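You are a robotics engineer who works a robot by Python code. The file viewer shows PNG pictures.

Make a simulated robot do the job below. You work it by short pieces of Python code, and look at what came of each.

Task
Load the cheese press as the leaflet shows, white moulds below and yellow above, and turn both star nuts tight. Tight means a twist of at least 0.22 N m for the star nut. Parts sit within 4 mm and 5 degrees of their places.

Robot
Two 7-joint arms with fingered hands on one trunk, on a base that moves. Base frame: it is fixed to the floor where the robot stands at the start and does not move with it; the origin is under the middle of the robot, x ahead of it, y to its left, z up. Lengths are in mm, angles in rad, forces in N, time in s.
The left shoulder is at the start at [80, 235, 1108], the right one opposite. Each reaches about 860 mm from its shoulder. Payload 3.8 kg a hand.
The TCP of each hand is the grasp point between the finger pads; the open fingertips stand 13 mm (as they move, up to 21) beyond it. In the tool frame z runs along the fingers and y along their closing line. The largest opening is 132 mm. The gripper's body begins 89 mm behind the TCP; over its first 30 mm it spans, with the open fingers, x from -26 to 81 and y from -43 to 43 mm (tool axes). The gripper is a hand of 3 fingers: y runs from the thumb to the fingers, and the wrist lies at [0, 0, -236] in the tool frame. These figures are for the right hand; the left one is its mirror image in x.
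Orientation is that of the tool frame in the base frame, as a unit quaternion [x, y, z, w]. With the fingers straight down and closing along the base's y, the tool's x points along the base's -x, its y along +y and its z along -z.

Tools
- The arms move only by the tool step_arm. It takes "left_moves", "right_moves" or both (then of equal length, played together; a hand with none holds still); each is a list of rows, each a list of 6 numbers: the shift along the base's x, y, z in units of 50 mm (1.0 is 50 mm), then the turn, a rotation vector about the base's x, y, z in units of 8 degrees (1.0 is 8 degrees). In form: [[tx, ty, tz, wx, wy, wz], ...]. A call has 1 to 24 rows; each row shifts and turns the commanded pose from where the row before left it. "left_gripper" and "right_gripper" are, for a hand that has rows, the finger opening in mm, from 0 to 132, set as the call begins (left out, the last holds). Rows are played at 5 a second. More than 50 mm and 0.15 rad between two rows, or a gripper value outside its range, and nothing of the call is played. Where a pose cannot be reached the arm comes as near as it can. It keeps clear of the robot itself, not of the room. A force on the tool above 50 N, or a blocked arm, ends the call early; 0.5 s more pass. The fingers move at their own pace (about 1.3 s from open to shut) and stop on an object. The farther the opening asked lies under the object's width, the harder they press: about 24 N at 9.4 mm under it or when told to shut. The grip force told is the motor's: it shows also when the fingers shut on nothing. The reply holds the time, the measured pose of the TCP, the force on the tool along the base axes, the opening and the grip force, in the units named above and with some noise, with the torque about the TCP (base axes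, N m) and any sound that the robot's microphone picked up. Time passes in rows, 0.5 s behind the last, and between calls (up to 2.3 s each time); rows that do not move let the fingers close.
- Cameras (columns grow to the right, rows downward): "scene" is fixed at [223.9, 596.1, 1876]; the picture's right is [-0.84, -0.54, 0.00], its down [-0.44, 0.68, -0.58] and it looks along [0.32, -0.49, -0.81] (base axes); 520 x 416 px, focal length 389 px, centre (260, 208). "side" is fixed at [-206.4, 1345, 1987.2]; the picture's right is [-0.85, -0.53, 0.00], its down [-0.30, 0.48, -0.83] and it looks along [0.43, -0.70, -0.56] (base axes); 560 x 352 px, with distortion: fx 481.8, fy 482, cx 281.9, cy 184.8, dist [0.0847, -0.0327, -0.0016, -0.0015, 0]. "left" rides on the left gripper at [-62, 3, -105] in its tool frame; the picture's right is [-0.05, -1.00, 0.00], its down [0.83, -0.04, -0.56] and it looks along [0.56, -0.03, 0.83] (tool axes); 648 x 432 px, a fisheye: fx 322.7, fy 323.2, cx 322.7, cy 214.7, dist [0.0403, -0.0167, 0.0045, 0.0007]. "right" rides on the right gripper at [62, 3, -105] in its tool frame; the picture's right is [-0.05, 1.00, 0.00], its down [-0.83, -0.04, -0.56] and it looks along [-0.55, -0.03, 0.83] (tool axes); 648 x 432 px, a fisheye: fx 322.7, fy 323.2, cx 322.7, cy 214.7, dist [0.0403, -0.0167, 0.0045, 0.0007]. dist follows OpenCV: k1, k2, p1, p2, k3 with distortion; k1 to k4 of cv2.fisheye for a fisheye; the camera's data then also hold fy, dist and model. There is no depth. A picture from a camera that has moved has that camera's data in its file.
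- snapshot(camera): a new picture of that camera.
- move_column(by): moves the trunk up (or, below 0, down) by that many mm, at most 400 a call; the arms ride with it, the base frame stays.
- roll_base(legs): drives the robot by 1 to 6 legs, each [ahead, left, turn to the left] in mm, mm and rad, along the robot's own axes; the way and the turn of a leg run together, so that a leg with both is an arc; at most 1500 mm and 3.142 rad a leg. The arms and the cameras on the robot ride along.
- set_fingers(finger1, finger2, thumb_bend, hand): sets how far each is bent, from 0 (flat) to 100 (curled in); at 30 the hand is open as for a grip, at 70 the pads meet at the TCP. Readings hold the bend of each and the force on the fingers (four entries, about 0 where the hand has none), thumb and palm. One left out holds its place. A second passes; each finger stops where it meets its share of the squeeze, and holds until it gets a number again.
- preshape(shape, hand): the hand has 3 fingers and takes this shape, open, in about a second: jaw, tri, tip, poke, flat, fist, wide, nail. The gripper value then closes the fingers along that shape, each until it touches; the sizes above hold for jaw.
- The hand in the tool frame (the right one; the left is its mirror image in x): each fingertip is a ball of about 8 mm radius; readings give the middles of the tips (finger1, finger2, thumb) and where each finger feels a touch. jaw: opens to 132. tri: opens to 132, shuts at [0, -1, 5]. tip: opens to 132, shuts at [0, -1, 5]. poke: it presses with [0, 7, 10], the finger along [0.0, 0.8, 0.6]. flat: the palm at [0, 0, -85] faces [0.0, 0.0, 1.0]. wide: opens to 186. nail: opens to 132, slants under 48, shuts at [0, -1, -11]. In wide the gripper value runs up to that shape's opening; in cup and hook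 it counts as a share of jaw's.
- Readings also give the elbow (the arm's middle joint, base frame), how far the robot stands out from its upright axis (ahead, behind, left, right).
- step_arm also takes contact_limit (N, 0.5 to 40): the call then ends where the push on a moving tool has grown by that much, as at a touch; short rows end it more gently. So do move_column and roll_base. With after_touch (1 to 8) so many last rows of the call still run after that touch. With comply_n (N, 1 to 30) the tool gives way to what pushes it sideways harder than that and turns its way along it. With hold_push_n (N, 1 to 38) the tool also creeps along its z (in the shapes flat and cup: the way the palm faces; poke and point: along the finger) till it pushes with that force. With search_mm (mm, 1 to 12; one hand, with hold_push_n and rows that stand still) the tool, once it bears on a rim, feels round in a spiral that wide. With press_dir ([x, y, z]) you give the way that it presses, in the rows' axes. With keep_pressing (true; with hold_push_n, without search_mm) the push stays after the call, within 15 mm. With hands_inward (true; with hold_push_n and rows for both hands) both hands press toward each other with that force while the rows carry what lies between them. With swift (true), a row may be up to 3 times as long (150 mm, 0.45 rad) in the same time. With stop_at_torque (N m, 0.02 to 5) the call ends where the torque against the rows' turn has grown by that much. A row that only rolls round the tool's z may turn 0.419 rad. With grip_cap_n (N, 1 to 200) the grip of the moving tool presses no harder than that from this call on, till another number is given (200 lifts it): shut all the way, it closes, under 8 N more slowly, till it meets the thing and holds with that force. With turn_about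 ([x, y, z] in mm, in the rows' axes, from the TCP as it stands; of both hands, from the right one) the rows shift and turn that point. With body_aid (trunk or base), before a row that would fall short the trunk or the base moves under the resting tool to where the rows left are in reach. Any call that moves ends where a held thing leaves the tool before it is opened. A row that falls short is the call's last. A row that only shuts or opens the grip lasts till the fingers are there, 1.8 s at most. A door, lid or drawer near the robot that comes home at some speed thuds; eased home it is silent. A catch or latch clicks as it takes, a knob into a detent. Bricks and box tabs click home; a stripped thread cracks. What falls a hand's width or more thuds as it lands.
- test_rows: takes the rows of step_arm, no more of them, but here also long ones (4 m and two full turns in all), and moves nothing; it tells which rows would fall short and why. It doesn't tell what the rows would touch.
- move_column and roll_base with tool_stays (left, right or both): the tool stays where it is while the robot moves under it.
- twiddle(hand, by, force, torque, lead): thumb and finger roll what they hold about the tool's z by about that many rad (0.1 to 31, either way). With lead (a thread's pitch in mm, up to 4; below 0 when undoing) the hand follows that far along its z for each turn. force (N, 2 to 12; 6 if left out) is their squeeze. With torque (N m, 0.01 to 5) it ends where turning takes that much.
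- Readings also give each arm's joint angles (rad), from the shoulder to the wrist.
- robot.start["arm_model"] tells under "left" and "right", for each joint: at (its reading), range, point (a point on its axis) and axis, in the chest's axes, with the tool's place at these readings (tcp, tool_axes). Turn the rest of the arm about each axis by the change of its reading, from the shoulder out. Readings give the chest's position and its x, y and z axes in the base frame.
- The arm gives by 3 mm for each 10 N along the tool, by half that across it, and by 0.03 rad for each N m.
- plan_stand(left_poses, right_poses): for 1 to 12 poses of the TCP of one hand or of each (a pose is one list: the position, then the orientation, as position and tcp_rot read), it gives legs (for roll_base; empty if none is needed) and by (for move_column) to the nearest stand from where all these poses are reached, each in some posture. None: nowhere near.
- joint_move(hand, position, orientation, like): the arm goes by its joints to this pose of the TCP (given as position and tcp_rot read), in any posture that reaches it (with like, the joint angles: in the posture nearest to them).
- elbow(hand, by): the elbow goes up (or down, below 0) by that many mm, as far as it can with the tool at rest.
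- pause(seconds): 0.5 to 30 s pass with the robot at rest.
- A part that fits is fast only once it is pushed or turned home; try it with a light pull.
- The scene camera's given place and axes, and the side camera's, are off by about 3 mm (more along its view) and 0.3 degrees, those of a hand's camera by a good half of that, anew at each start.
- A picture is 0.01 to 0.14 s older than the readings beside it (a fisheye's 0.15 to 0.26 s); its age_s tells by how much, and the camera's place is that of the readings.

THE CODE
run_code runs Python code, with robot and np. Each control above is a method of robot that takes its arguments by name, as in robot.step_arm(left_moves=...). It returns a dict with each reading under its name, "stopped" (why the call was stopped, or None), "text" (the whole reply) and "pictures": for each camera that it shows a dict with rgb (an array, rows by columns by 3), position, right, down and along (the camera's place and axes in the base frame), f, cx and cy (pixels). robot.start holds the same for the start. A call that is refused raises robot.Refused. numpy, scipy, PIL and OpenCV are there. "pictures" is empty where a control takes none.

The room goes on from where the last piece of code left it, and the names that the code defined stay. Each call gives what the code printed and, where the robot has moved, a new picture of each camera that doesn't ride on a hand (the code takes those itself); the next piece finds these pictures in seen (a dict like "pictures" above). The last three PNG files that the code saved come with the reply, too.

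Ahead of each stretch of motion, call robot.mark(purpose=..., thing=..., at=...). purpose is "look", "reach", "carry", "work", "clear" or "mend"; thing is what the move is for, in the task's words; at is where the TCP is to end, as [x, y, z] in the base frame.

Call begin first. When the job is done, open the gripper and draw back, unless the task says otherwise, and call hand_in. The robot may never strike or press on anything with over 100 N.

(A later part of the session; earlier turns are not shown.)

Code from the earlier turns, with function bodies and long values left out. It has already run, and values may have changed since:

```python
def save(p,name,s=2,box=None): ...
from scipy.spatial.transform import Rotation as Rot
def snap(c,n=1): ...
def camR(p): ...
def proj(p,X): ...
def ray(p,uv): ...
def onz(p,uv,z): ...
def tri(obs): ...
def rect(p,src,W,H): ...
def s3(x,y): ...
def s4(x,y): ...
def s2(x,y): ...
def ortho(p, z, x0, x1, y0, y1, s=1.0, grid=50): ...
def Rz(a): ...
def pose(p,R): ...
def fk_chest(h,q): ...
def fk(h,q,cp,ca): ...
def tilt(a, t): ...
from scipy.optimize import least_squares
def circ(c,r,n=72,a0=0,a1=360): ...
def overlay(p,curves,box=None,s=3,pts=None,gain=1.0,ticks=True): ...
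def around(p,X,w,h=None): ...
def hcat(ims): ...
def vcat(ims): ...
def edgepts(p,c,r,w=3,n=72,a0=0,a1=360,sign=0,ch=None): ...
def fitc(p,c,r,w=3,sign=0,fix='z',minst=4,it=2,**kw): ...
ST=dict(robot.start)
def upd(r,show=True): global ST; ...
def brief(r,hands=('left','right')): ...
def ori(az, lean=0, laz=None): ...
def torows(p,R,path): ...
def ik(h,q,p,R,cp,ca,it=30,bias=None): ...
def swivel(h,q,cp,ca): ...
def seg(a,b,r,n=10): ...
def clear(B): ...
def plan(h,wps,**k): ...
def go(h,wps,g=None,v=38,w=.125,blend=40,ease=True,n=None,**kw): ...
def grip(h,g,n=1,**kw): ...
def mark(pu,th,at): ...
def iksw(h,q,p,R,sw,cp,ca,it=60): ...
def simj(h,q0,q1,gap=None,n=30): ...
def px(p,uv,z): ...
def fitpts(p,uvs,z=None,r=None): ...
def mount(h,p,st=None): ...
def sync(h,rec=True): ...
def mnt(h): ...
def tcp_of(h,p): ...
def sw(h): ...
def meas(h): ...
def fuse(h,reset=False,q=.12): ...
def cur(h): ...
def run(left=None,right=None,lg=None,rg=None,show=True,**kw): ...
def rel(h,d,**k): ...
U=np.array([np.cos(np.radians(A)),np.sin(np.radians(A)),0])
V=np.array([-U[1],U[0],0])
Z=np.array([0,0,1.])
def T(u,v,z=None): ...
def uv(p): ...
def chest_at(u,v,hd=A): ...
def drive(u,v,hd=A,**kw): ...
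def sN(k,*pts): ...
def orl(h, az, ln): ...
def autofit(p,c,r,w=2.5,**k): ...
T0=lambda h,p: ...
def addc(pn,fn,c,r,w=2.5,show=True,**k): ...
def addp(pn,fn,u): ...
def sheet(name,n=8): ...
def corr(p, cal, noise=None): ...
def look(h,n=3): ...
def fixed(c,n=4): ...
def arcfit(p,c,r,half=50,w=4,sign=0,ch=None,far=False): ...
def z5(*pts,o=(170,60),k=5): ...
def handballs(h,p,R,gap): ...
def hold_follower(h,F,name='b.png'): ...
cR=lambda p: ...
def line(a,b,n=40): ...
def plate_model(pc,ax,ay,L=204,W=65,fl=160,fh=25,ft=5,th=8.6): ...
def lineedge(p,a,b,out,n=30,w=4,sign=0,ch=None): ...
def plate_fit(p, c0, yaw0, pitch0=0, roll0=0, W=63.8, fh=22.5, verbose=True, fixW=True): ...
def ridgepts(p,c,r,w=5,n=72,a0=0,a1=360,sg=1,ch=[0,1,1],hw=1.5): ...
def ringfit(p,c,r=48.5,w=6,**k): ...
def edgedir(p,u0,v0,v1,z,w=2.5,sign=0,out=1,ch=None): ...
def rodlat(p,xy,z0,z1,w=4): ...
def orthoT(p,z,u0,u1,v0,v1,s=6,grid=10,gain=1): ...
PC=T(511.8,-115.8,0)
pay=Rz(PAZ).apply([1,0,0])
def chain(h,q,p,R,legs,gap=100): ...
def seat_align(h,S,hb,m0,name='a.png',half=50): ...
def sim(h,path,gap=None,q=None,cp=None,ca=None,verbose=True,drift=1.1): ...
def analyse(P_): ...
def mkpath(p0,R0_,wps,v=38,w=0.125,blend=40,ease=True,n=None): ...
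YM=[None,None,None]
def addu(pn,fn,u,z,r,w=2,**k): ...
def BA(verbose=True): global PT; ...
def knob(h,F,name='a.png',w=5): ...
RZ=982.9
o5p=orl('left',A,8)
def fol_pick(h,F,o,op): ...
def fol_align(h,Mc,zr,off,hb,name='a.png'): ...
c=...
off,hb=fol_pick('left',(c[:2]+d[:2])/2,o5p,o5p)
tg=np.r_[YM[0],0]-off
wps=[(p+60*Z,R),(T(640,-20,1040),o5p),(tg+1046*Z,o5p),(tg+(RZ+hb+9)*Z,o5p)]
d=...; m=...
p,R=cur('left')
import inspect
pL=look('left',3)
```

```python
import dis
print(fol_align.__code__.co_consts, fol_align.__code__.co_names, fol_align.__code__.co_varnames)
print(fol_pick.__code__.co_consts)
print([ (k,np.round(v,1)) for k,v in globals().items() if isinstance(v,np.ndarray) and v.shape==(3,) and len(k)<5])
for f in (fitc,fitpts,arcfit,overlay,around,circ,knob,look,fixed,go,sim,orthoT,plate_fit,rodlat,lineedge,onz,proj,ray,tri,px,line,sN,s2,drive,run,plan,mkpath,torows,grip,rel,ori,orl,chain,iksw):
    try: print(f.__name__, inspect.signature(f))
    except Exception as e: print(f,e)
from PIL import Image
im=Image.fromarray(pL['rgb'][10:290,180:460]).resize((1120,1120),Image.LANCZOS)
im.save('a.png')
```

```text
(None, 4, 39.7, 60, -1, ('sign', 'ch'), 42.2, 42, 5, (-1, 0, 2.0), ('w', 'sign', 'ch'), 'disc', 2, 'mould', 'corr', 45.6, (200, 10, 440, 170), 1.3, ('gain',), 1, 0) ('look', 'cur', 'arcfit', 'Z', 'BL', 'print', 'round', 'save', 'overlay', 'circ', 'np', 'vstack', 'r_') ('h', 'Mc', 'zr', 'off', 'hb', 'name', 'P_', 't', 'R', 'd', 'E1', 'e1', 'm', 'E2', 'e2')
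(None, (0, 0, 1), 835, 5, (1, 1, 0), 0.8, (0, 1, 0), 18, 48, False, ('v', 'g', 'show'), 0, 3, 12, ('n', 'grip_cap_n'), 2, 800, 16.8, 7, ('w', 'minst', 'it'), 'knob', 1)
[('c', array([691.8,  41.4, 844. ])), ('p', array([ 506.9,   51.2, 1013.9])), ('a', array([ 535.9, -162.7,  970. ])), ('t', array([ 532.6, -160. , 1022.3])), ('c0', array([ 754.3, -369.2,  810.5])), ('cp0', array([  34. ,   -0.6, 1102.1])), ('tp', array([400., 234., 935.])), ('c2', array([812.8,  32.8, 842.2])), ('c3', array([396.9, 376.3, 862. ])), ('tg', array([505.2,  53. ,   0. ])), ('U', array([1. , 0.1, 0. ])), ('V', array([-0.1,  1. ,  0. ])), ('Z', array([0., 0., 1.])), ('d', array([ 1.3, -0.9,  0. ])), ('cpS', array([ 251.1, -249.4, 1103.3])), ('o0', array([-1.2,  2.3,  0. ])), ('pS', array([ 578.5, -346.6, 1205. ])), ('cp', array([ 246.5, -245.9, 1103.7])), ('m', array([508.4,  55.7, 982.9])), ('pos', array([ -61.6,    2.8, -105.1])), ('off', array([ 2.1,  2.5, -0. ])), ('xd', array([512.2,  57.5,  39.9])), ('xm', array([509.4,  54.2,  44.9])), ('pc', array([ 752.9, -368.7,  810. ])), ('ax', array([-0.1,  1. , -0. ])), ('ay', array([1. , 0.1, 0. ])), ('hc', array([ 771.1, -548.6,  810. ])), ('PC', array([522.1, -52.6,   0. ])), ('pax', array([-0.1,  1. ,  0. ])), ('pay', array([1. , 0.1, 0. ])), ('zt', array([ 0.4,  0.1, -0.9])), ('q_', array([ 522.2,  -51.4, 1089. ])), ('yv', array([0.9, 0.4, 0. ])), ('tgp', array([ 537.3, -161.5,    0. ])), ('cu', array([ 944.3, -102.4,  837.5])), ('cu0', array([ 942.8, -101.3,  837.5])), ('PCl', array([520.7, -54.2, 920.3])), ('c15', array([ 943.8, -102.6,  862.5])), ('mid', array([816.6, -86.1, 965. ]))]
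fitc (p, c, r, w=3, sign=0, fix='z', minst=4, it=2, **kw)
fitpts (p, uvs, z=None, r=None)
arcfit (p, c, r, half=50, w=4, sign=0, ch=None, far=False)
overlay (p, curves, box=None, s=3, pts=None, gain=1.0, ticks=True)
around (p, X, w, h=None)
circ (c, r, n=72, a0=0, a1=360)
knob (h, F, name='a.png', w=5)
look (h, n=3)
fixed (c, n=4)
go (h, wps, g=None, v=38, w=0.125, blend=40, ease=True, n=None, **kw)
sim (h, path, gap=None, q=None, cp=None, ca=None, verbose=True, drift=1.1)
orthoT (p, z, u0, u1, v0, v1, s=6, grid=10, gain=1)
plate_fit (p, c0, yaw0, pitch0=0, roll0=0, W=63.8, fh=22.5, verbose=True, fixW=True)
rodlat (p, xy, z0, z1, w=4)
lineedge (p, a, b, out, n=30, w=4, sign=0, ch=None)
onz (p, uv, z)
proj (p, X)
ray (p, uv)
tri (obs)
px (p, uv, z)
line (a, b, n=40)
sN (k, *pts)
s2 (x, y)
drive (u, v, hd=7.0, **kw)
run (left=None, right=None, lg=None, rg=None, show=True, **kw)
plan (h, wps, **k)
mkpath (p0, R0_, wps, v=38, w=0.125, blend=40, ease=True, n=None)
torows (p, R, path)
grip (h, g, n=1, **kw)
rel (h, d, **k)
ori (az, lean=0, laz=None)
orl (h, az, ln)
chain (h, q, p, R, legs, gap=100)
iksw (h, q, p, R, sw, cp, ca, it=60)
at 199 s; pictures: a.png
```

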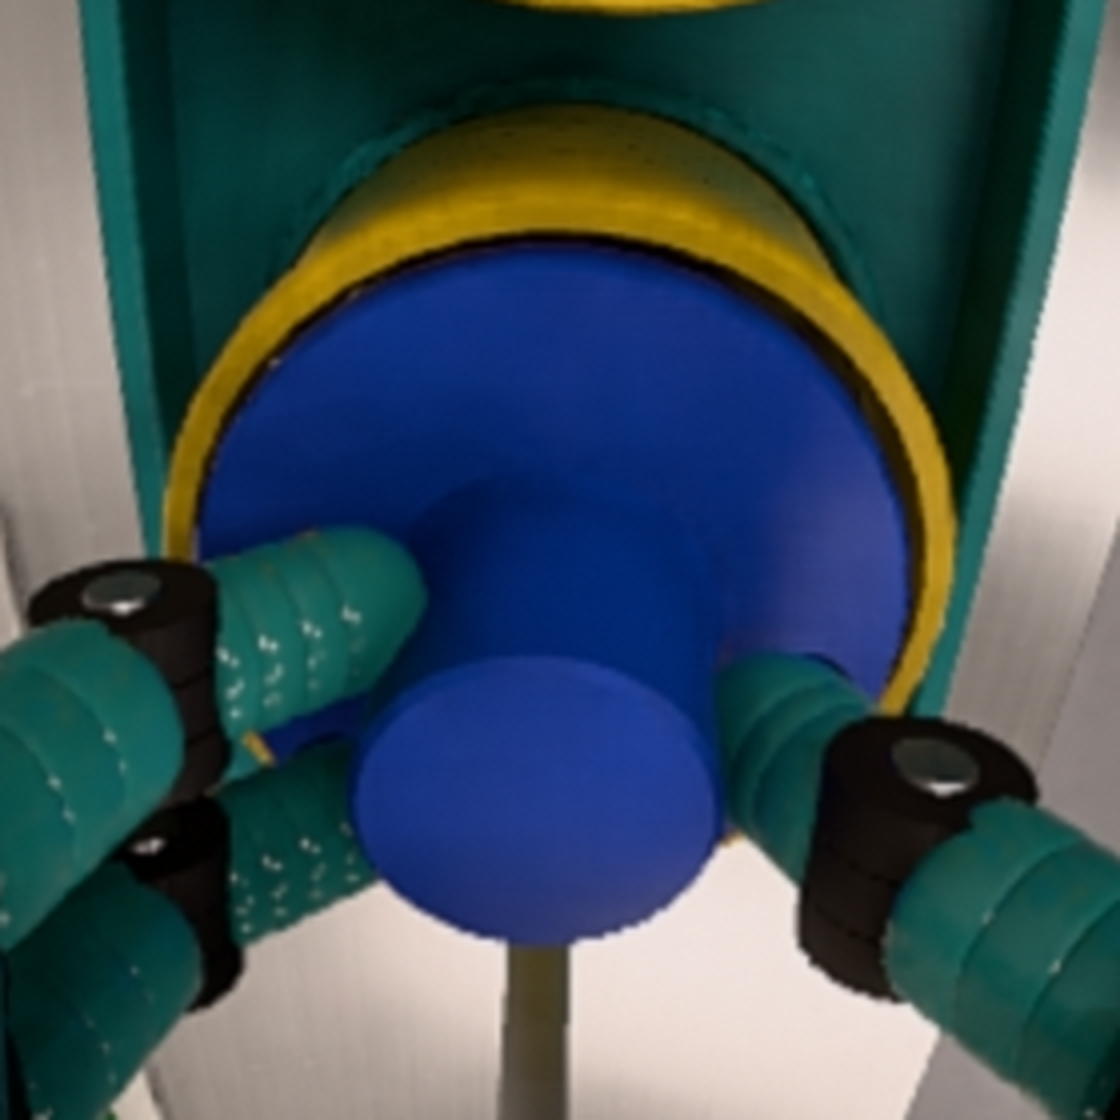

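```python
p,R=cur('left')
print('off',off,'m',m,'tg',tg)
def edgepts(img,c,angs,r0,r1,fn):
    out=[]
    from scipy.ndimage import map_coordinates
    for a in angs:
        rr=np.arange(r0,r1,0.25); xs=c[0]+rr*np.cos(a); ys=c[1]-rr*np.sin(a)
        v=fn(np.stack([map_coordinates(img[...,k].astype(float),[ys,xs],order=1) for k in range(3)],1))
        out.append((a,rr,v))
    return out
cc=(319,155)
for a,rr,v in edgepts(pL['rgb'],cc,np.radians([0,15,30,45,60,75,90,105,120,135,150,165]),70,110,lambda x:x):
    bl=v[:,2]-v[:,0]; ye=v[:,0]-v[:,2]
    b0=bl[:12].mean(); i=np.argmax(bl<b0*0.5)
    ym=ye.max(); j=np.argmax(ye>ym*0.5)
    pb=(cc[0]+rr[i]*np.cos(a),cc[1]-rr[i]*np.sin(a)); py_=(cc[0]+rr[j]*np.cos(a),cc[1]-rr[j]*np.sin(a))
    B_=onz(pL,pb,982.9); Y_=onz(pL,py_,982.9)
    print(round(np.degrees(a)),rr[i],rr[j],np.round(B_[:2],1),np.round(Y_[:2],1),round(np.linalg.norm(B_-Y_),2))
```

```text
off [ 2.1  2.5 -0. ] m [508.4  55.7 982.9] tg [505.2  53.    0. ]
0 87.5 91.0 [[468.9  45.3 982.9]] [[467.3  44.9 982.9]] 1.67
15 87.75 92.75 [[473.8  34.3 982.9]] [[471.9  33.2 982.9]] 2.23
30 86.25 92.25 [[481.1  25.9 982.9]] [[479.3  24.  982.9]] 2.57
45 85.5 91.5 [[489.1  19.6 982.9]] [[487.8  17.4 982.9]] 2.51
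60 84.0 89.75 [[497.7  16.  982.9]] [[497.1  13.7 982.9]] 2.39
75 83.25 88.25 [[506.4  14.4 982.9]] [[506.3  12.3 982.9]] 2.08
90 83.0 88.0 [[514.9  14.9 982.9]] [[515.3  12.8 982.9]] 2.08
105 83.25 88.75 [[523.2  17.3 982.9]] [[524.   15.2 982.9]] 2.28
120 85.25 89.75 [[531.2  21.4 982.9]] [[532.2  19.8 982.9]] 1.87
135 87.5 92.0 [[538.6  27.6 982.9]] [[540.   26.4 982.9]] 1.89
150 89.5 93.0 [[544.8  36.3 982.9]] [[546.1  35.6 982.9]] 1.51
165 90.75 93.0 [[549.   47.2 982.9]] [[550.   47.  982.9]] 1.02
at 199 s; pictures: none, as the robot has not moved
```

```python
p,R=cur('left')
dd=-1.1*V-0.5*U
r=go('left',[(p+dd+0.3*Z,R),(p+dd-28*Z,R)],v=5,ease=False,blend=0.5,contact_limit=3)
p,R=cur('left'); print(p,p[2]-hb)
pL=look('left',3)
im=Image.fromarray(pL['rgb'][10:290,180:460]).resize((840,840),Image.LANCZOS)
im.save('a.png')
```

```text
t 201.4 stopped: stopped in row 6 (left hand): the force on the tool changed by as much as was asked; the commanded pose now lies on the row's line, as far along as the tool got
  left [505.7, 52.1, 991.1] z [-0.014, 0.138, -0.99] yaz 7.0 F [-0.2, 1.2, -0.5] M [0.0, -0.01, 0.03] gap 25.4 g 12.1 elb [352.7, 272.0, 1251.4] q [2.46, 1.63, -1.71, 2.43, -1.18, 1.57, -1.91]
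  >> left_touch: [[-9.1, 16.9, 5.7], [9.2, 17.8, 5.1], [-0.9, -14.8, 4.9]]
  >> left joints allow a turn about the tool's z of: [1.047, -4.887]
  >> stopped in row 6 (left hand): the force on the tool changed by as much as was asked; the commanded pose now lies on the row's line, as far along as the tool got
  est left [505.6  51.5 991.4] swivel 105 reach 272
[505.6  51.5 991.4] 955.7828248774415
at 201 s; pictures: scene, side, a.png
```

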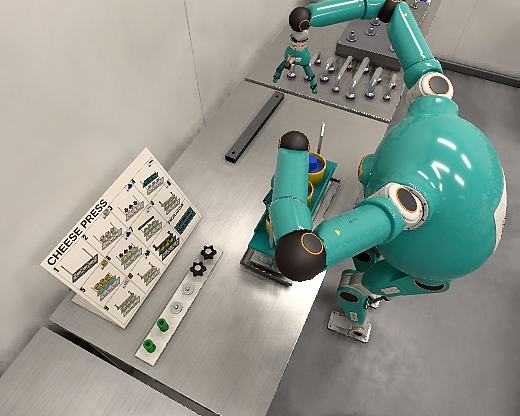

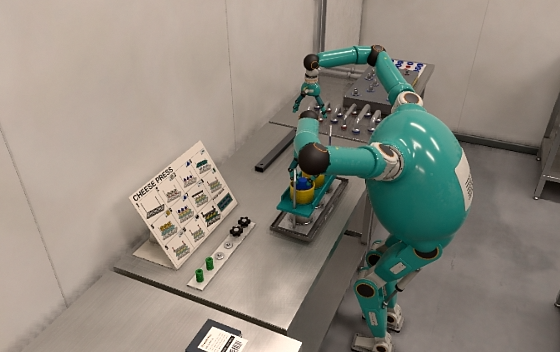

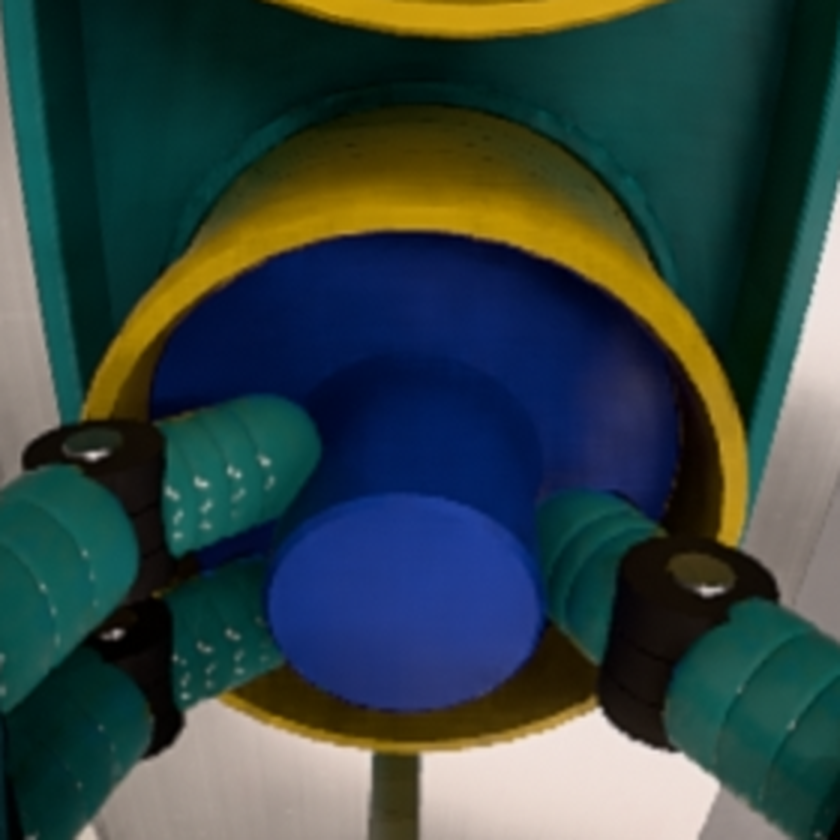

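```python
p,R=cur('left')
print(uv(p))
print({k:v for k,v in ST.items() if 'finger' in k or 'tip' in k})
oL=orl('left',20,8)
wl=[(p+56*Z,R),(T(635,-15,1052),R),(T(650,150,1010),oL)]
pl=plan('left',wl,v=38,blend=30,ease='soft')
print(len(pl))
sim('left',pl,gap=38)
pr,Rr=cur('right'); print(pr,uv(pr))
```

```text
[508.2 -10.5]
{'left_finger_gap': 25.4, 'left_finger forces': [6.1, 6.0, 0.0, 0.0, 11.8, 0.1], 'left_fingertips': [[-12.6, 22.2, 5.9], [11.7, 23.2, 5.3], [-0.5, -20.1, 3.9]], 'right_finger_gap': 131.7, 'right_finger forces': [0.1, 0.0, 0.0, 0.0, 0.0, 0.1], 'right_fingertips': [[12.6, 74.3, 4.5], [-11.8, 73.9, 4.0], [0.2, -75.6, 3.9]]}
13
left rows 13 err 0.0 hand {'rodL': 52, 'rodR': 182, 'leaf': 190} arm {'rodL': 126, 'rodR': 256, 'leaf': 303} elbow [ 351.  281. 1234.] swivel 103 reach 279-447 q [2.33, 1.65, -1.79, 1.73, -1.33, 1.66, -2.42]
[ 759.9 -451.4  999.5] [ 699.2 -540.6]
at 201 s; pictures: none, as the robot has not moved
```

```python
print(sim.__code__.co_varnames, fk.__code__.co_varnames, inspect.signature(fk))
res=sim('left',pl,gap=38,verbose=False)
print(type(res), res if not isinstance(res,(list,tuple)) else [type(x) for x in res])
print([k for k in ST.keys()])
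```

```text
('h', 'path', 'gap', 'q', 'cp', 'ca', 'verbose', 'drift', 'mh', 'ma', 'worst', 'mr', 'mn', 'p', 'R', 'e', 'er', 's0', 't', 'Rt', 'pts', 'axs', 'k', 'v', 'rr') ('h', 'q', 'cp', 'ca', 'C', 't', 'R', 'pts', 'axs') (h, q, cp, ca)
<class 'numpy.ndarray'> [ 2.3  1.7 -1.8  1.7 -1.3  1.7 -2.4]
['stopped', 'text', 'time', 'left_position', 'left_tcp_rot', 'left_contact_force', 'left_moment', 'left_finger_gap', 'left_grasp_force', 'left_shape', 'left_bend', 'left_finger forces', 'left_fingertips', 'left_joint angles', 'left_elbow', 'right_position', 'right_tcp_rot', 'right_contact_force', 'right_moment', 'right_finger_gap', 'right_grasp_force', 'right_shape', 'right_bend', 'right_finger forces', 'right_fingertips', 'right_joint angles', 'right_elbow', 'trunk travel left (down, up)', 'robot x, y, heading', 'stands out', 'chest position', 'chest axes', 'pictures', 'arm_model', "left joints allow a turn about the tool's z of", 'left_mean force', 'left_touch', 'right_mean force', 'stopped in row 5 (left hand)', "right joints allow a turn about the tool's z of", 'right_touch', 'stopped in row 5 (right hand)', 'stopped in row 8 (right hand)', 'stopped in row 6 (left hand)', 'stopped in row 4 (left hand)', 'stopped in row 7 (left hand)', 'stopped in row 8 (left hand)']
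at 201 s; pictures: none, as the robot has not moved
```

```python
cp=np.array(ST['chest position']); ca=np.array(ST['chest axes'])
print(cp,ca, ST['trunk travel left (down, up)'])
q=np.array(ST['left_joint angles'])
out=fk('left',q,cp,ca); print([np.shape(o) for o in out]); print(np.round(out[0],1), np.round(out[2]))
def segd(a,b,c,d_):
    ts=np.linspace(0,1,60)[:,None]
    P1=a+(b-a)*ts; P2=c+(d_-c)*np.linspace(0,1,300)[:,None]
    return np.linalg.norm(P1[:,None]-P2[None],axis=2).min()
SC=np.array([223.9,596.1,1876]); SD=np.array([-206.4,1345,1987.2]); RL=np.array([499.5,126.3,1090])
for end,az in [(T(650,150,1010),20),(T(660,230,980),35),(T(640,300,980),45),(T(640,340,960),55),(T(690,200,930),30)]:
    oL=orl('left',az,8)
    pl=plan('left',[(p+56*Z,R),(T(635,-15,1052),R),(T(650,130,1030),None),(end,oL)],v=38,blend=30,ease='soft')
    qq=sim('left',pl,gap=38)
    t,Rt,pts,axs=fk('left',qq,cp,ca)
    segs=[(pts[1],pts[3]),(pts[3],pts[5]),(pts[5],t)]
    print('   ',[round(segd(a,b,RL,SC)) for a,b in segs],[round(segd(a,b,RL,SD)) for a,b in segs])
```

```text
[ 246.1 -246.5 1106.9] [[ 0.9  0.1 -0.4]
 [-0.1  1.  -0. ]
 [ 0.4  0.1  0.9]] [-405.0, 76.0]
[(3,), (3, 3), (7, 3), (7, 3)]
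[506.4  51.9 992. ] [[ 242.  -72. 1099.]
 [ 259.  -11. 1126.]
 [ 279.   77. 1161.]
 [ 353.  273. 1252.]
 [ 420.  199. 1252.]
 [ 510.   20. 1226.]
 [ 509.   27. 1172.]]
left rows 13 err 0.0 hand {'rodL': 52, 'rodR': 182, 'leaf': 190} arm {'rodL': 126, 'rodR': 256, 'leaf': 303} elbow [ 351.  281. 1234.] swivel 103 reach 279-447 q [2.34, 1.65, -1.79, 1.73, -1.33, 1.66, -2.42]
    [102, 33, 159] [52, 34, 159]
left rows 15 err 0.0 hand {'rodL': 52, 'rodR': 182, 'leaf': 167} arm {'rodL': 127, 'rodR': 256, 'leaf': 273} elbow [ 347.  286. 1221.] swivel 106 reach 279-492 q [2.25, 1.68, -1.85, 1.51, -1.35, 1.61, -2.42]
    [114, 70, 205] [52, 11, 204]
left rows 17 err 0.0 hand {'rodL': 52, 'rodR': 182, 'leaf': 185} arm {'rodL': 126, 'rodR': 256, 'leaf': 286} elbow [ 329.  293. 1216.] swivel 106 reach 279-520 q [2.23, 1.74, -1.88, 1.36, -1.36, 1.62, -2.46]
    [133, 96, 223] [67, 7, 218]
left rows 18 err 0.0 hand {'rodL': 52, 'rodR': 182, 'leaf': 177} arm {'rodL': 127, 'rodR': 256, 'leaf': 272} elbow [ 340.  295. 1201.] swivel 107 reach 279-547 q [2.03, 1.71, -1.74, 1.19, -1.35, 1.61, -2.43]
    [132, 114, 255] [61, 23, 240]
left rows 16 err 0.0 hand {'rodL': 52, 'rodR': 182, 'leaf': 115} arm {'rodL': 123, 'rodR': 256, 'leaf': 224} elbow [ 381.  280. 1202.] swivel 108 reach 279-494 q [2.05, 1.57, -1.72, 1.5, -1.38, 1.51, -2.42]
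    [96, 74, 218] [27, 3, 218]
at 201 s; pictures: none, as the robot has not moved
```

```python
mark('clear','follower in left yellow mould',T(650,255,985))
grip('left',38); fuse('left',False) if False else None
p,R=cur('left')
oL=orl('left',35,8)
BC=np.array([873.4,-367.4,0.]); oB=ori(5.1)
pl=plan('left',[(p+56*Z,R),(T(635,-15,1052),R),(T(650,130,1030),None),(T(650,255,985),oL)],v=38,blend=30,ease='soft')
pr_=plan('right',[(BC+890*Z,oB)],v=20,ease='soft')
print(len(pl),len(pr_))
sim('left',pl,gap=38); sim('right',pr_,gap=80)
```

```text
t 202.5 stopped: None
  left [507.8, 51.3, 991.8] z [-0.014, 0.138, -0.99] yaz 7.0 F [0.5, -0.4, 0.5] M [0.0, 0.01, -0.01] gap 37.4 g 0.0 elb [354.7, 271.3, 1251.4] q [2.46, 1.62, -1.71, 2.43, -1.18, 1.57, -1.91]
  >> left_mean force: [-0.59, 0.89, 0.22]
  >> right_mean force: [0.03, -0.22, -0.24]
  >> left joints allow a turn about the tool's z of: [1.047, -4.887]
16 13
left rows 16 err 0.0 hand {'rodL': 52, 'rodR': 182, 'leaf': 178} arm {'rodL': 126, 'rodR': 256, 'leaf': 284} elbow [ 334.  290. 1220.] swivel 104 reach 279-497 q [2.26, 1.72, -1.85, 1.48, -1.36, 1.62, -2.49]
right rows 13 err 0.0 hand {'rodL': 540, 'rodR': 242, 'leaf': 389} arm {'rodL': 573, 'rodR': 239, 'leaf': 451} elbow [ 636. -546. 1159.] swivel 106 reach 458-561 q [1.99, 0.89, -1.58, 1.09, 1.82, -1.44, 0.65]
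at 203 s; pictures: scene, side
```

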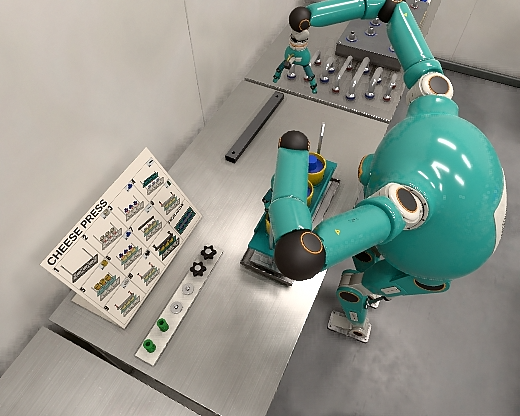

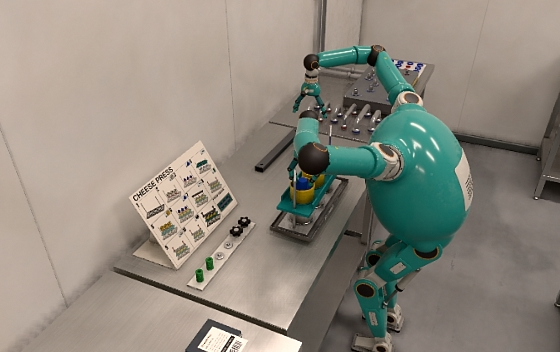

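```python
run(left=pl)
LP1=look('left',4)
mark('reach','black bar',BC+817*Z)
go('right',[(BC+885*Z,oB)],g=70,v=30,ease='soft')
RB1=look('right',4)
save(hcat([LP1['rgb'],RB1['rgb']]),'a.png',1)
```

```text
t 205.9 stopped: None
  left [615.4, 331.5, 985.9] z [-0.08, 0.109, -0.991] yaz 34.8 F [-0.4, 0.2, 0.3] M [-0.02, 0.03, -0.02] gap 37.6 g 0.0 elb [337.5, 288.4, 1218.1] q [2.22, 1.72, -1.81, 1.48, -1.37, 1.63, -2.49]
  >> left joints allow a turn about the tool's z of: [0.524, -5.411]
  est left [614.5 332.1 985.5] swivel 104 reach 498
t 207.9 stopped: None
  right [873.0, -367.0, 883.9] z [-0.001, -0.004, -1.0] yaz 4.8 F [-0.2, 0.8, -0.4] M [0.04, -0.01, 0.01] gap 70.5 g 0.0 elb [635.2, -541.8, 1166.5] q [2.03, 0.88, -1.68, 1.09, 1.88, -1.38, 0.65]
  >> right joints allow a turn about the tool's z of: [2.443, -3.665]
  est right [ 873.2 -367.2  884.2] swivel 111 reach 561
at 208 s; pictures: scene, side, a.png
```

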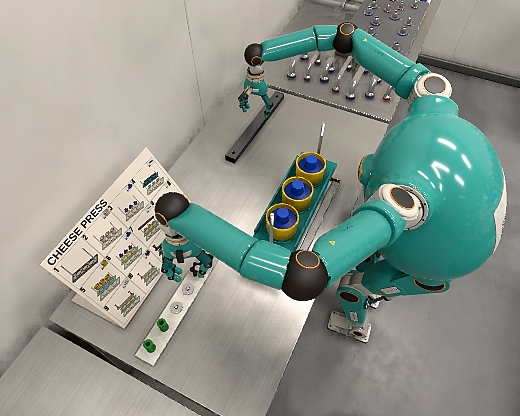

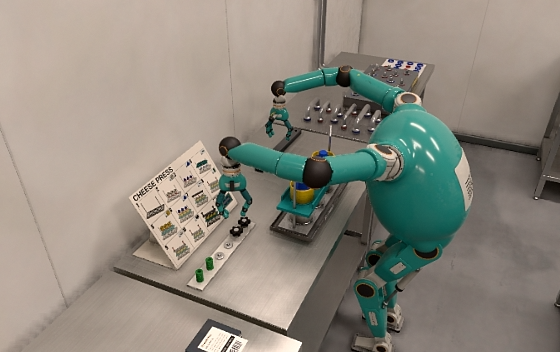

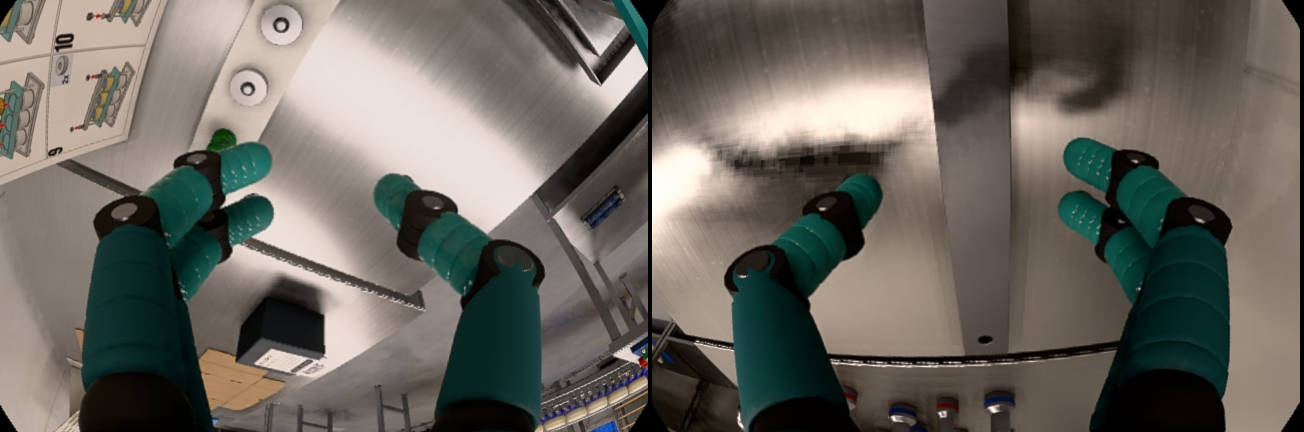

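```python
bL=np.array(PT['bL'][:3],float); bR=np.array(PT['bR'][:3],float); print(bL,bR)
bx=(bL-bR); bx[2]=0; bx/=np.linalg.norm(bx); by=np.array([bx[1],-bx[0],0])
c=(bL+bR)/2
def barcurves(c,bx,W=17.5,L=200,r=5.8):
    by=np.cross(bx,Z); by/=np.linalg.norm(by)
    return [line(c-L*bx+W*by,c+L*bx+W*by),line(c-L*bx-W*by,c+L*bx-W*by),line(c-L*bx-W*by,c-L*bx+W*by),line(c+L*bx-W*by,c+L*bx+W*by),circ(c-180*bx,r),circ(c+180*bx,r)]
save(overlay(RB1,barcurves(c,bx),box=(220,0,420,380),s=3),'a.png',1)
for s_ in (1,-1):
    E=lineedge(RB1,c-190*bx+s_*17.5*by,c+55*bx+s_*17.5*by,s_*by,n=30,w=8)
    print(type(E), np.shape(E) if not isinstance(E,tuple) else [np.shape(e) for e in E])
    print(np.round(E,1) if not isinstance(E,tuple) else E)
```

```text
[ 857.4 -187.6  824. ] [ 889.3 -547.2  824. ]
<class 'numpy.ndarray'> (29, 2)
[[356.3 344.3]
 [356.4 339. ]
 [356.5 333.6]
 [356.6 327.8]
 [356.8 321.8]
 [356.9 315.5]
 [357.2 308.9]
 [357.4 302. ]
 [357.3 294.6]
 [357.5 287. ]
 [357.6 270.4]
 [356.4 261.4]
 [356.4 252. ]
 [357.2 242.2]
 [357.6 231.8]
 [357.8 220.9]
 [357.9 209.5]
 [357.7 197.5]
 [357.7 185. ]
 [357.6 171.8]
 [359.2 158.1]
 [358.7 143.9]
 [358.5 129.2]
 [358.4 113.9]
 [357.9  98.1]
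 [356.9  82. ]
 [357.3  65.4]
 [356.4  48.6]
 [355.7  31.5]]
<class 'numpy.ndarray'> (30, 2)
[[311.1 345.8]
 [310.  340.7]
 [309.5 335.2]
 [308.6 329.5]
 [308.1 323.5]
 [306.6 317.4]
 [306.3 310.7]
 [305.1 303.9]
 [303.6 296.7]
 [302.4 289.1]
 [302.  281. ]
 [300.5 272.6]
 [299.2 263.8]
 [297.6 254.6]
 [296.3 244.8]
 [293.3 234.7]
 [294.7 223.6]
 [293.4 212.3]
 [291.8 200.5]
 [288.9 188.2]
 [287.6 175.2]
 [286.4 161.7]
 [285.3 147.6]
 [283.  133. ]
 [281.6 117.9]
 [280.5 102.3]
 [278.4  86.3]
 [276.4  70. ]
 [274.3  53.4]
 [273.9  36.4]]
at 208 s; pictures: a.png
```

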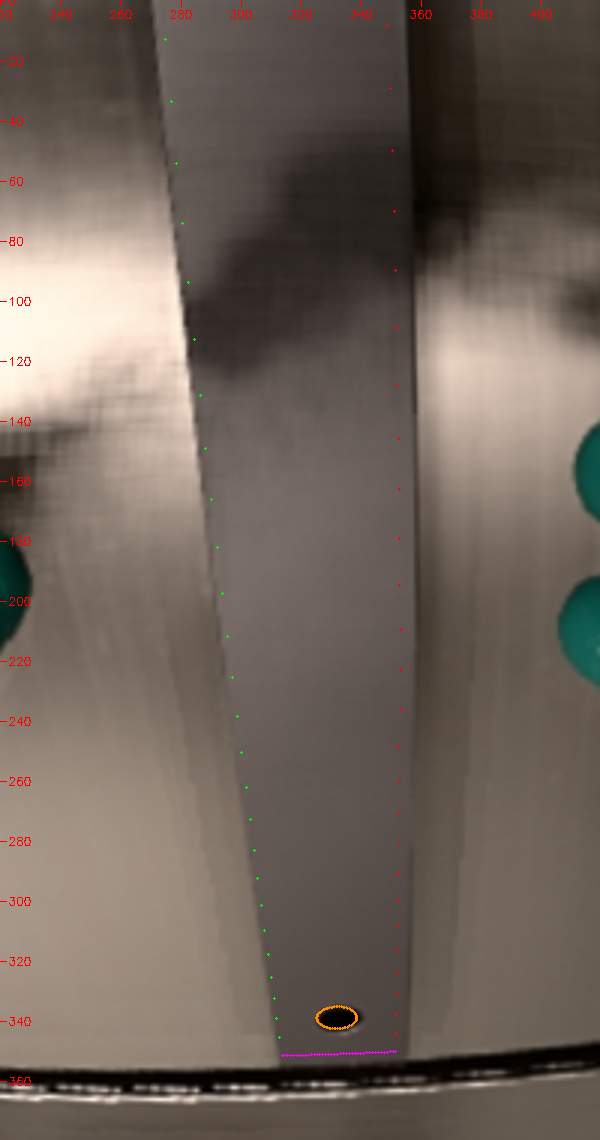

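```python
def barfit(P,c,bx,W=20,s0=-190,s1=55,w=5,verbose=True):
    by=np.cross(bx,Z); by/=np.linalg.norm(by); out=[]
    for s_ in (1,-1):
        E=lineedge(P,c+s0*bx+s_*W*by,c+s1*bx+s_*W*by,s_*by,n=50,w=w)
        X=np.array([np.ravel(onz(P,e,c[2])) for e in E])
        a=(X-c)@bx; b=(X-c)@by
        k=np.ones(len(a),bool)
        for _ in range(4):
            f=np.polyfit(a[k],b[k],1); rs=b-np.polyval(f,a); k=np.abs(rs)<max(0.3,2*np.std(rs[k]))
        out.append(f)
        if verbose: print('side',s_,'off %.2f slope %.3f deg n %d sd %.2f'%(f[1],np.degrees(f[0]),k.sum(),np.std(rs[k])))
    return np.array(out)
f=barfit(RB1,c+0.8*by,bx)
print(f[:,1].mean()+0.8, f[0,1]-f[1,1], np.degrees(f[:,0].mean()))
print(fitc(RB1,bR,5.8,w=3))
save(overlay(RB1,barcurves(c+0.8*by,bx,W=20),box=(300,320,370,365),s=12,gain=2),'a.png',1)
print(np.array(ST['right_fingertips']))
```

```text
side 1 off 19.81 slope -0.265 deg n 43 sd 0.27
side -1 off -19.97 slope -0.026 deg n 45 sd 0.22
0.7170137741635216 39.77803358631818 -0.14549248089813024
Traceback (most recent call last):
  File "code103", line 15, in <module>
    print(fitc(RB1,bR,5.8,w=3))
          ~~~~^^^^^^^^^^^^^^^^
  File "code6", line 54, in fitc
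    E,st=edgepts(p,c,r,w=w,sign=sign,**kw); E=E[st>minst]
         ~~~~~~~^^^^^^^^^^^^^^^^^^^^^^^^^^
TypeError: edgepts() got an unexpected keyword argument 'w'
at 208 s; pictures: none, as the robot has not moved
```

```python
import gc,types,linecache
for o in gc.get_objects():
    if isinstance(o,types.FunctionType) and o.__name__=='edgepts': print(o,o.__code__.co_filename)
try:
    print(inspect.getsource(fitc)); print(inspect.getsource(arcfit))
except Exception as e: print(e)
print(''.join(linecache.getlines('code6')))
```

```text
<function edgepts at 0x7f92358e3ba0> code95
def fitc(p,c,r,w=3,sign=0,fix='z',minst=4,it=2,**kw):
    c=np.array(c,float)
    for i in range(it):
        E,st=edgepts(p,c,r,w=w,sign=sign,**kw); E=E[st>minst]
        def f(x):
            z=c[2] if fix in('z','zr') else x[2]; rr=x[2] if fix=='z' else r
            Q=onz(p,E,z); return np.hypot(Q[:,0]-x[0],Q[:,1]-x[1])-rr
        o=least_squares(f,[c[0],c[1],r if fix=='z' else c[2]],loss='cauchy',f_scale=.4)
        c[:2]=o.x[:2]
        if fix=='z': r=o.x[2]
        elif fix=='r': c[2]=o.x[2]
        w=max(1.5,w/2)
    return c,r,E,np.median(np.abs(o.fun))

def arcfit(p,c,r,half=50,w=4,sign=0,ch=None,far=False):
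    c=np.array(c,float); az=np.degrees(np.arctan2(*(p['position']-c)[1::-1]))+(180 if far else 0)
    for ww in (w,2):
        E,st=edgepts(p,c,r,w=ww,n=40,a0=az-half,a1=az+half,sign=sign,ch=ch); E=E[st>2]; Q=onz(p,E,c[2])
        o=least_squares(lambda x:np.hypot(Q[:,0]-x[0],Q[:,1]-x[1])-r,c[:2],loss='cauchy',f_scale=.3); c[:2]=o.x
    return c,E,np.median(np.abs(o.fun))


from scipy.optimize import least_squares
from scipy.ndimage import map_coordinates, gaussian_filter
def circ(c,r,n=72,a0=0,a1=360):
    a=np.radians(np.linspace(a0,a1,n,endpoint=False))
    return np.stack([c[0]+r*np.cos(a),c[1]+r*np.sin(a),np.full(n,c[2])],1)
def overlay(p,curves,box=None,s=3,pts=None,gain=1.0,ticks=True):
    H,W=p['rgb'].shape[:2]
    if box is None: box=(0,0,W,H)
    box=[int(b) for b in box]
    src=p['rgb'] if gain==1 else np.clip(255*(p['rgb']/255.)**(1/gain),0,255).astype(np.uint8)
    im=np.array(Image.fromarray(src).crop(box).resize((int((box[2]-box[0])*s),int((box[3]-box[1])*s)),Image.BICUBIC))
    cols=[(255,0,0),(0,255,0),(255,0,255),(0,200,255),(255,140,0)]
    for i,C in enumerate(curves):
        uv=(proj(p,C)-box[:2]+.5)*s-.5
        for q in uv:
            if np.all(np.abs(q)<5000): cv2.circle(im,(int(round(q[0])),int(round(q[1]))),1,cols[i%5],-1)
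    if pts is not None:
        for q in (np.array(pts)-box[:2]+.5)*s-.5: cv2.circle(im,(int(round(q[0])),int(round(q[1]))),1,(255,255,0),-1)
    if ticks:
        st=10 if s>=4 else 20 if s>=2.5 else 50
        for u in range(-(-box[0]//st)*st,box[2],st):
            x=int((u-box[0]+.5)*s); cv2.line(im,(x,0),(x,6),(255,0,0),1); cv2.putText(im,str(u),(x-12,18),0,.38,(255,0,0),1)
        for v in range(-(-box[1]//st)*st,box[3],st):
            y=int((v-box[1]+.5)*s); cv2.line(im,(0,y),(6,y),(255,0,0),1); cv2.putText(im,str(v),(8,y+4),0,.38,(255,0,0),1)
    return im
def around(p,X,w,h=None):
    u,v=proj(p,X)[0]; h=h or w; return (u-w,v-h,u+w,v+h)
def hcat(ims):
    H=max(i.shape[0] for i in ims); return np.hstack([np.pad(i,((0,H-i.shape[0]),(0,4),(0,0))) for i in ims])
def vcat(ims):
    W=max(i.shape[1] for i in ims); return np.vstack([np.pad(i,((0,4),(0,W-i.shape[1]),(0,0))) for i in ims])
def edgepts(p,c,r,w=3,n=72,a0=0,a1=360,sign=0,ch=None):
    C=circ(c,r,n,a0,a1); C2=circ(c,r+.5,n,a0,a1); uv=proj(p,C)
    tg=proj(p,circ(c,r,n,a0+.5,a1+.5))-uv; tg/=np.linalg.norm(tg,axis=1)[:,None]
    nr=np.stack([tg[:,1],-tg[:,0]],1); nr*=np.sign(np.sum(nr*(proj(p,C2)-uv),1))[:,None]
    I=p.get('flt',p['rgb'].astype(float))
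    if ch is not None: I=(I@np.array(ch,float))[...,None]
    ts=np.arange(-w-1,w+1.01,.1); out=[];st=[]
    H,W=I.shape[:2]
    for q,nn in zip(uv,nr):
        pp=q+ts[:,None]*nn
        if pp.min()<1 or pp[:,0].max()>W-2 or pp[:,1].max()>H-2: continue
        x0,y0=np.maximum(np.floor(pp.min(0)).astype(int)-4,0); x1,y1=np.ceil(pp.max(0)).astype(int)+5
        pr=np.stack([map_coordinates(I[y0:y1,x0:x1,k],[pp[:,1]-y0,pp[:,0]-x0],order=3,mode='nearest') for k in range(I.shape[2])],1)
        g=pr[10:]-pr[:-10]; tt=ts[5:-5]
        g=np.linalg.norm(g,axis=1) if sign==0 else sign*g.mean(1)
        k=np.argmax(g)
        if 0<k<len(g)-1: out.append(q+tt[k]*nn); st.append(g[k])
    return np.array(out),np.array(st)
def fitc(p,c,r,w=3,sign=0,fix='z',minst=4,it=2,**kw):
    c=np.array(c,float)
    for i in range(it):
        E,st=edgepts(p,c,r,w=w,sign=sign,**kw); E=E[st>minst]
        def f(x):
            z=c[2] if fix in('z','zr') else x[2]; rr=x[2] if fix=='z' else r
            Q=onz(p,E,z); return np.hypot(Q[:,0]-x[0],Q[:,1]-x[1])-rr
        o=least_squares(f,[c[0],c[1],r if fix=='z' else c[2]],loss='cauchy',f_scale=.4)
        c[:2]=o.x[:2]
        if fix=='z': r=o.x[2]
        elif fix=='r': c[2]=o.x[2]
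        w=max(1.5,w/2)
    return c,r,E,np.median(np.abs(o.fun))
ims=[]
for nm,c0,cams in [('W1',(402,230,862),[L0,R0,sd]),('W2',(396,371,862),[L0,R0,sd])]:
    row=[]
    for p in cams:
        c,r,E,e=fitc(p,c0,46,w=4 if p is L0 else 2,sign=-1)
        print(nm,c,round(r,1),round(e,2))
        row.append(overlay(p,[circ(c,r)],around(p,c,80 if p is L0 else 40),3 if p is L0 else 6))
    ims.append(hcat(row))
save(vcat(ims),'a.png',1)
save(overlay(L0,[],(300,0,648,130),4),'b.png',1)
at 208 s; pictures: none, as the robot has not moved
```

```python
src=''.join(linecache.getlines('code6'))
i0=src.index('def edgepts'); i1=src.index('def fitc')
exec(src[i0:i1],globals())
cH,rH,E,e=fitc(RB1,bR,5.8,w=3); print(cH,rH,e)
save(overlay(RB1,barcurves(c+0.8*by,bx,W=20)+[circ(cH,rH)],box=(300,320,370,365),s=12,gain=2),'a.png',1)
print(np.array(ST['right_fingertips']))
```

```text
[ 890.  -547.5  824. ] 6.261443932042953 0.2584237436896544
[[ 12.1  43.5   5. ]
 [-11.9  43.1   5.1]
 [  0.1 -43.8   4.7]]
at 208 s; pictures: a.png
```

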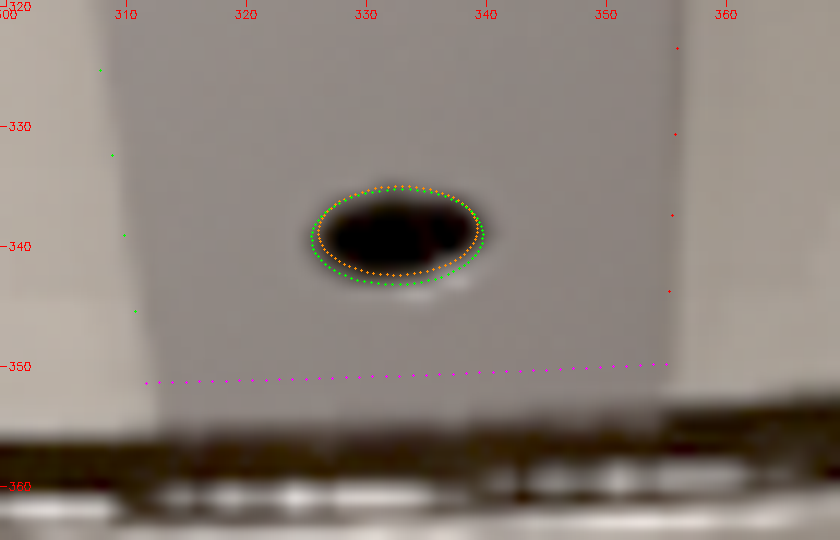

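```python
BC=np.r_[(c+0.7*by)[:2],0]; oB=ori(5.2)
go('right',[(BC+817.5*Z,oB)],g=54,v=20,ease='soft',show=False)
r=grip('right',0,n=3,grip_cap_n=24); fuse('right')
RB2=look('right',3); pg,Rg=cur('right'); print(pg, ST['right_fingertips'])
f=barfit(RB2,BC+824*Z,Rz(5.2).apply([0,1,0]),s0=-190,s1=-40,w=8)
save(RB2['rgb'],'a.png',1)
```

```text
t 211.1 stopped: None
  right [872.9, -367.5, 816.8] z [0.003, -0.003, -1.0] yaz 5.3 F [-0.6, -0.1, 0.5] M [-0.01, 0.0, 0.02] gap 35.3 g 24.0 elb [638.4, -535.7, 1128.6] q [1.92, 0.84, -1.67, 1.07, 1.83, -1.28, 0.64]
  >> left_mean force: [-0.02, -0.28, 0.07]
  >> right_mean force: [-0.09, 0.22, 0.01]
  >> right_touch: [[12.4, 20.4, 5.0], [-10.6, 19.1, 5.2], [0.1, -19.9, 4.4]]
  >> right joints allow a turn about the tool's z of: [2.443, -3.665]
[ 873.6 -367.2  816.9] [[11.8, 25.0, 5.0], [-11.6, 24.5, 4.9], [0.0, -27.0, 4.1]]
side 1 off 20.08 slope 0.280 deg n 46 sd 0.18
side -1 off -20.34 slope 0.277 deg n 43 sd 0.12
at 211 s; pictures: scene, side, a.png
```

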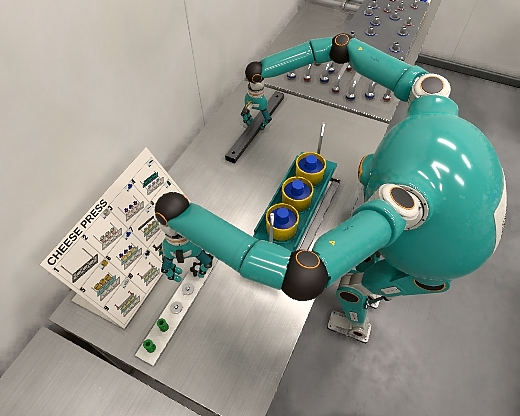

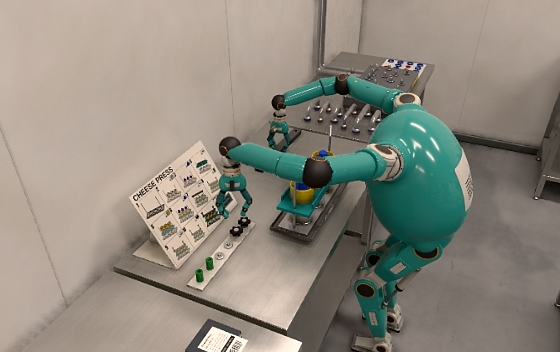

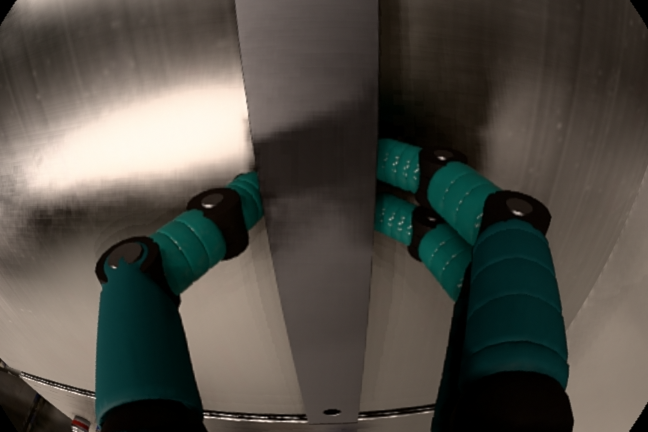

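```python
mark('carry','black bar onto both rods',PC+1017*Z)
p,R=cur('right')
go('right',[(p+70*Z,R)],v=16,ease='soft')
RB3=look('right',4)
def barpose(P,c0,yaw0,pitch0=0,W=20.1,verbose=True,s1=-40):
    def frame(x):
        M=(Rz(x[3])*Rot.from_euler('x',x[4],degrees=True)).as_matrix(); return x[:3],M[:,1],M[:,0],M[:,2]
    x=np.r_[c0,yaw0,pitch0]
    for w in (8,3,2):
        c,a,b,n=frame(x); D=[]
        for s in(-1,1):
            D.append((s,np.vstack([lineedge(P,c-195*a+s*W*b,c+s1*a+s*W*b,s*b,40,w=w),lineedge(P,c+25*a+s*W*b,c+55*a+s*W*b,s*b,12,w=w)])))
        hc,hr,E,e=fitc(P,c-180*a,6.2,w=min(w,5),sign=1); hu=proj(P,hc)[0]
        def res(x):
            c,a,b,n=frame(x); r=[]
            for s,E in D:
                nn=np.cross(c+s*W*b-P['position'],a); nn/=np.linalg.norm(nn); r+=list(ray(P,E)@nn*322)
            r+=list((proj(P,c-180*a)[0]-hu)*4); r+=[(x[:3]-c0)@a*3,(x[2]-c0[2])*3]
            return np.array(r)
        o_=least_squares(res,x,loss='soft_l1',f_scale=.3); x=o_.x
    c,a,b,n=frame(x)
    if verbose: print('bar',x.round(2).tolist(),'res %.2f'%np.median(np.abs(o_.fun)),'holeR',c-180*a,'holeL',c+180*a,'hole px',hu.round(2).tolist(),'r %.1f'%hr)
    return x,frame(x),hu
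x2=barpose(RB2,BC+824*Z,5.0)
p3,R3=cur('right')
x3=barpose(RB3,BC+824*Z+(p3-pg),5.0)
save(RB3['rgb'],'a.png',1)
```

```text
t 212.9 stopped: None
  right [874.2, -367.0, 886.6] z [0.001, -0.001, -1.0] yaz 5.1 F [0.4, 0.0, -5.9] M [-0.01, 0.01, -0.02] gap 35.0 g 24.1 elb [635.7, -542.6, 1165.7] q [2.02, 0.88, -1.65, 1.09, 1.86, -1.4, 0.64]
  >> right_touch: [[12.1, 20.5, 5.2], [-11.3, 20.2, 5.1], [-0.3, -19.4, 3.9]]
  >> right joints allow a turn about the tool's z of: [2.443, -3.665]
  est right [ 873.7 -367.3  886.9] swivel 110 reach 561
bar [873.75, -367.37, 824.01, 5.0, -0.28] res 0.20 holeR [ 889.4 -546.7  824.9] holeL [ 858.1 -188.1  823.1] hole px [331.43, 411.55] r 6.1
bar [874.19, -367.46, 893.89, 4.89, -0.68] res 0.20 holeR [ 889.5 -546.8  896. ] holeL [ 858.9 -188.1  891.8] hole px [331.88, 412.9] r 6.3
at 213 s; pictures: scene, side, a.png
```

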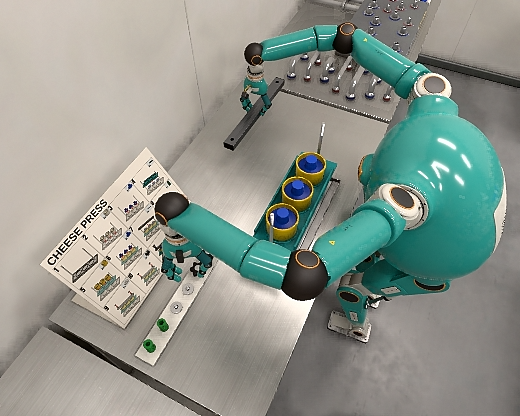

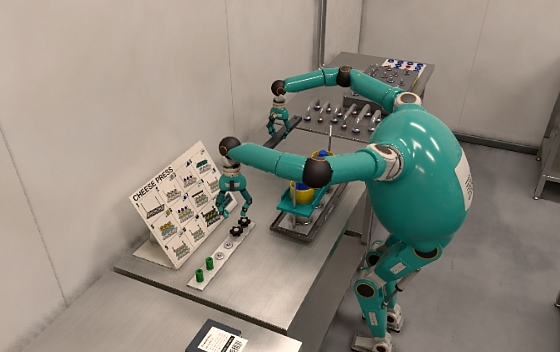

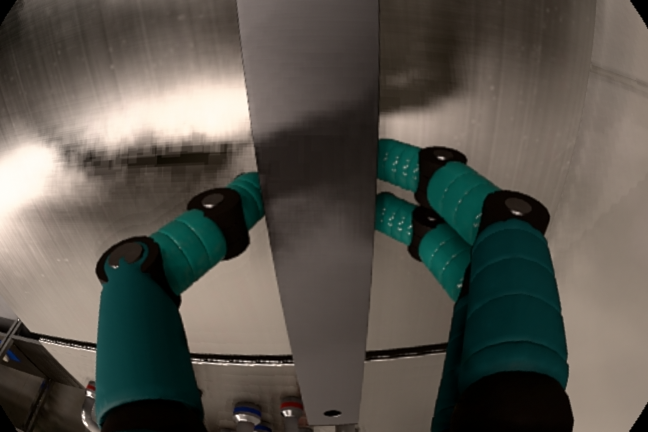

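```python
p,R=cur('right')
oBp=ori(7.35)
PB=PC-np.array([0.5,-0.15,0])
wps=[(T(740,-420,1010),None),(T(650,-280,1120),None),(PB+48*pay+1120*Z,oBp)]
pa=plan('right',wps,v=34,blend=80,ease='soft'); print(len(pa))
qq=sim('right',pa,gap=36)
pa2=mkpath(pa[-1][0],oBp,[(PB+1113*Z,oBp),(PB+1015*Z,oBp)],v=20,blend=1)
sim('right',pa2,gap=36,q=qq)
```

```text
20
right rows 20 err 0.0 hand {'rodL': 166, 'rodR': 92, 'leaf': 337} arm {'rodL': 284, 'rodR': 169, 'leaf': 449} elbow [ 562. -339. 1293.] swivel 109 reach 495-553 q [2.55, 0.32, -1.29, 1.2, 2.09, -1.73, 1.51]
right rows 9 err 0.0 hand {'rodL': 96, 'rodR': 135, 'leaf': 330} arm {'rodL': 201, 'rodR': 111, 'leaf': 446} elbow [ 591. -343. 1246.] swivel 106 reach 483-538 q [2.39, 0.32, -1.3, 1.56, 1.96, -1.55, 1.77]
at 213 s; pictures: none, as the robot has not moved
```

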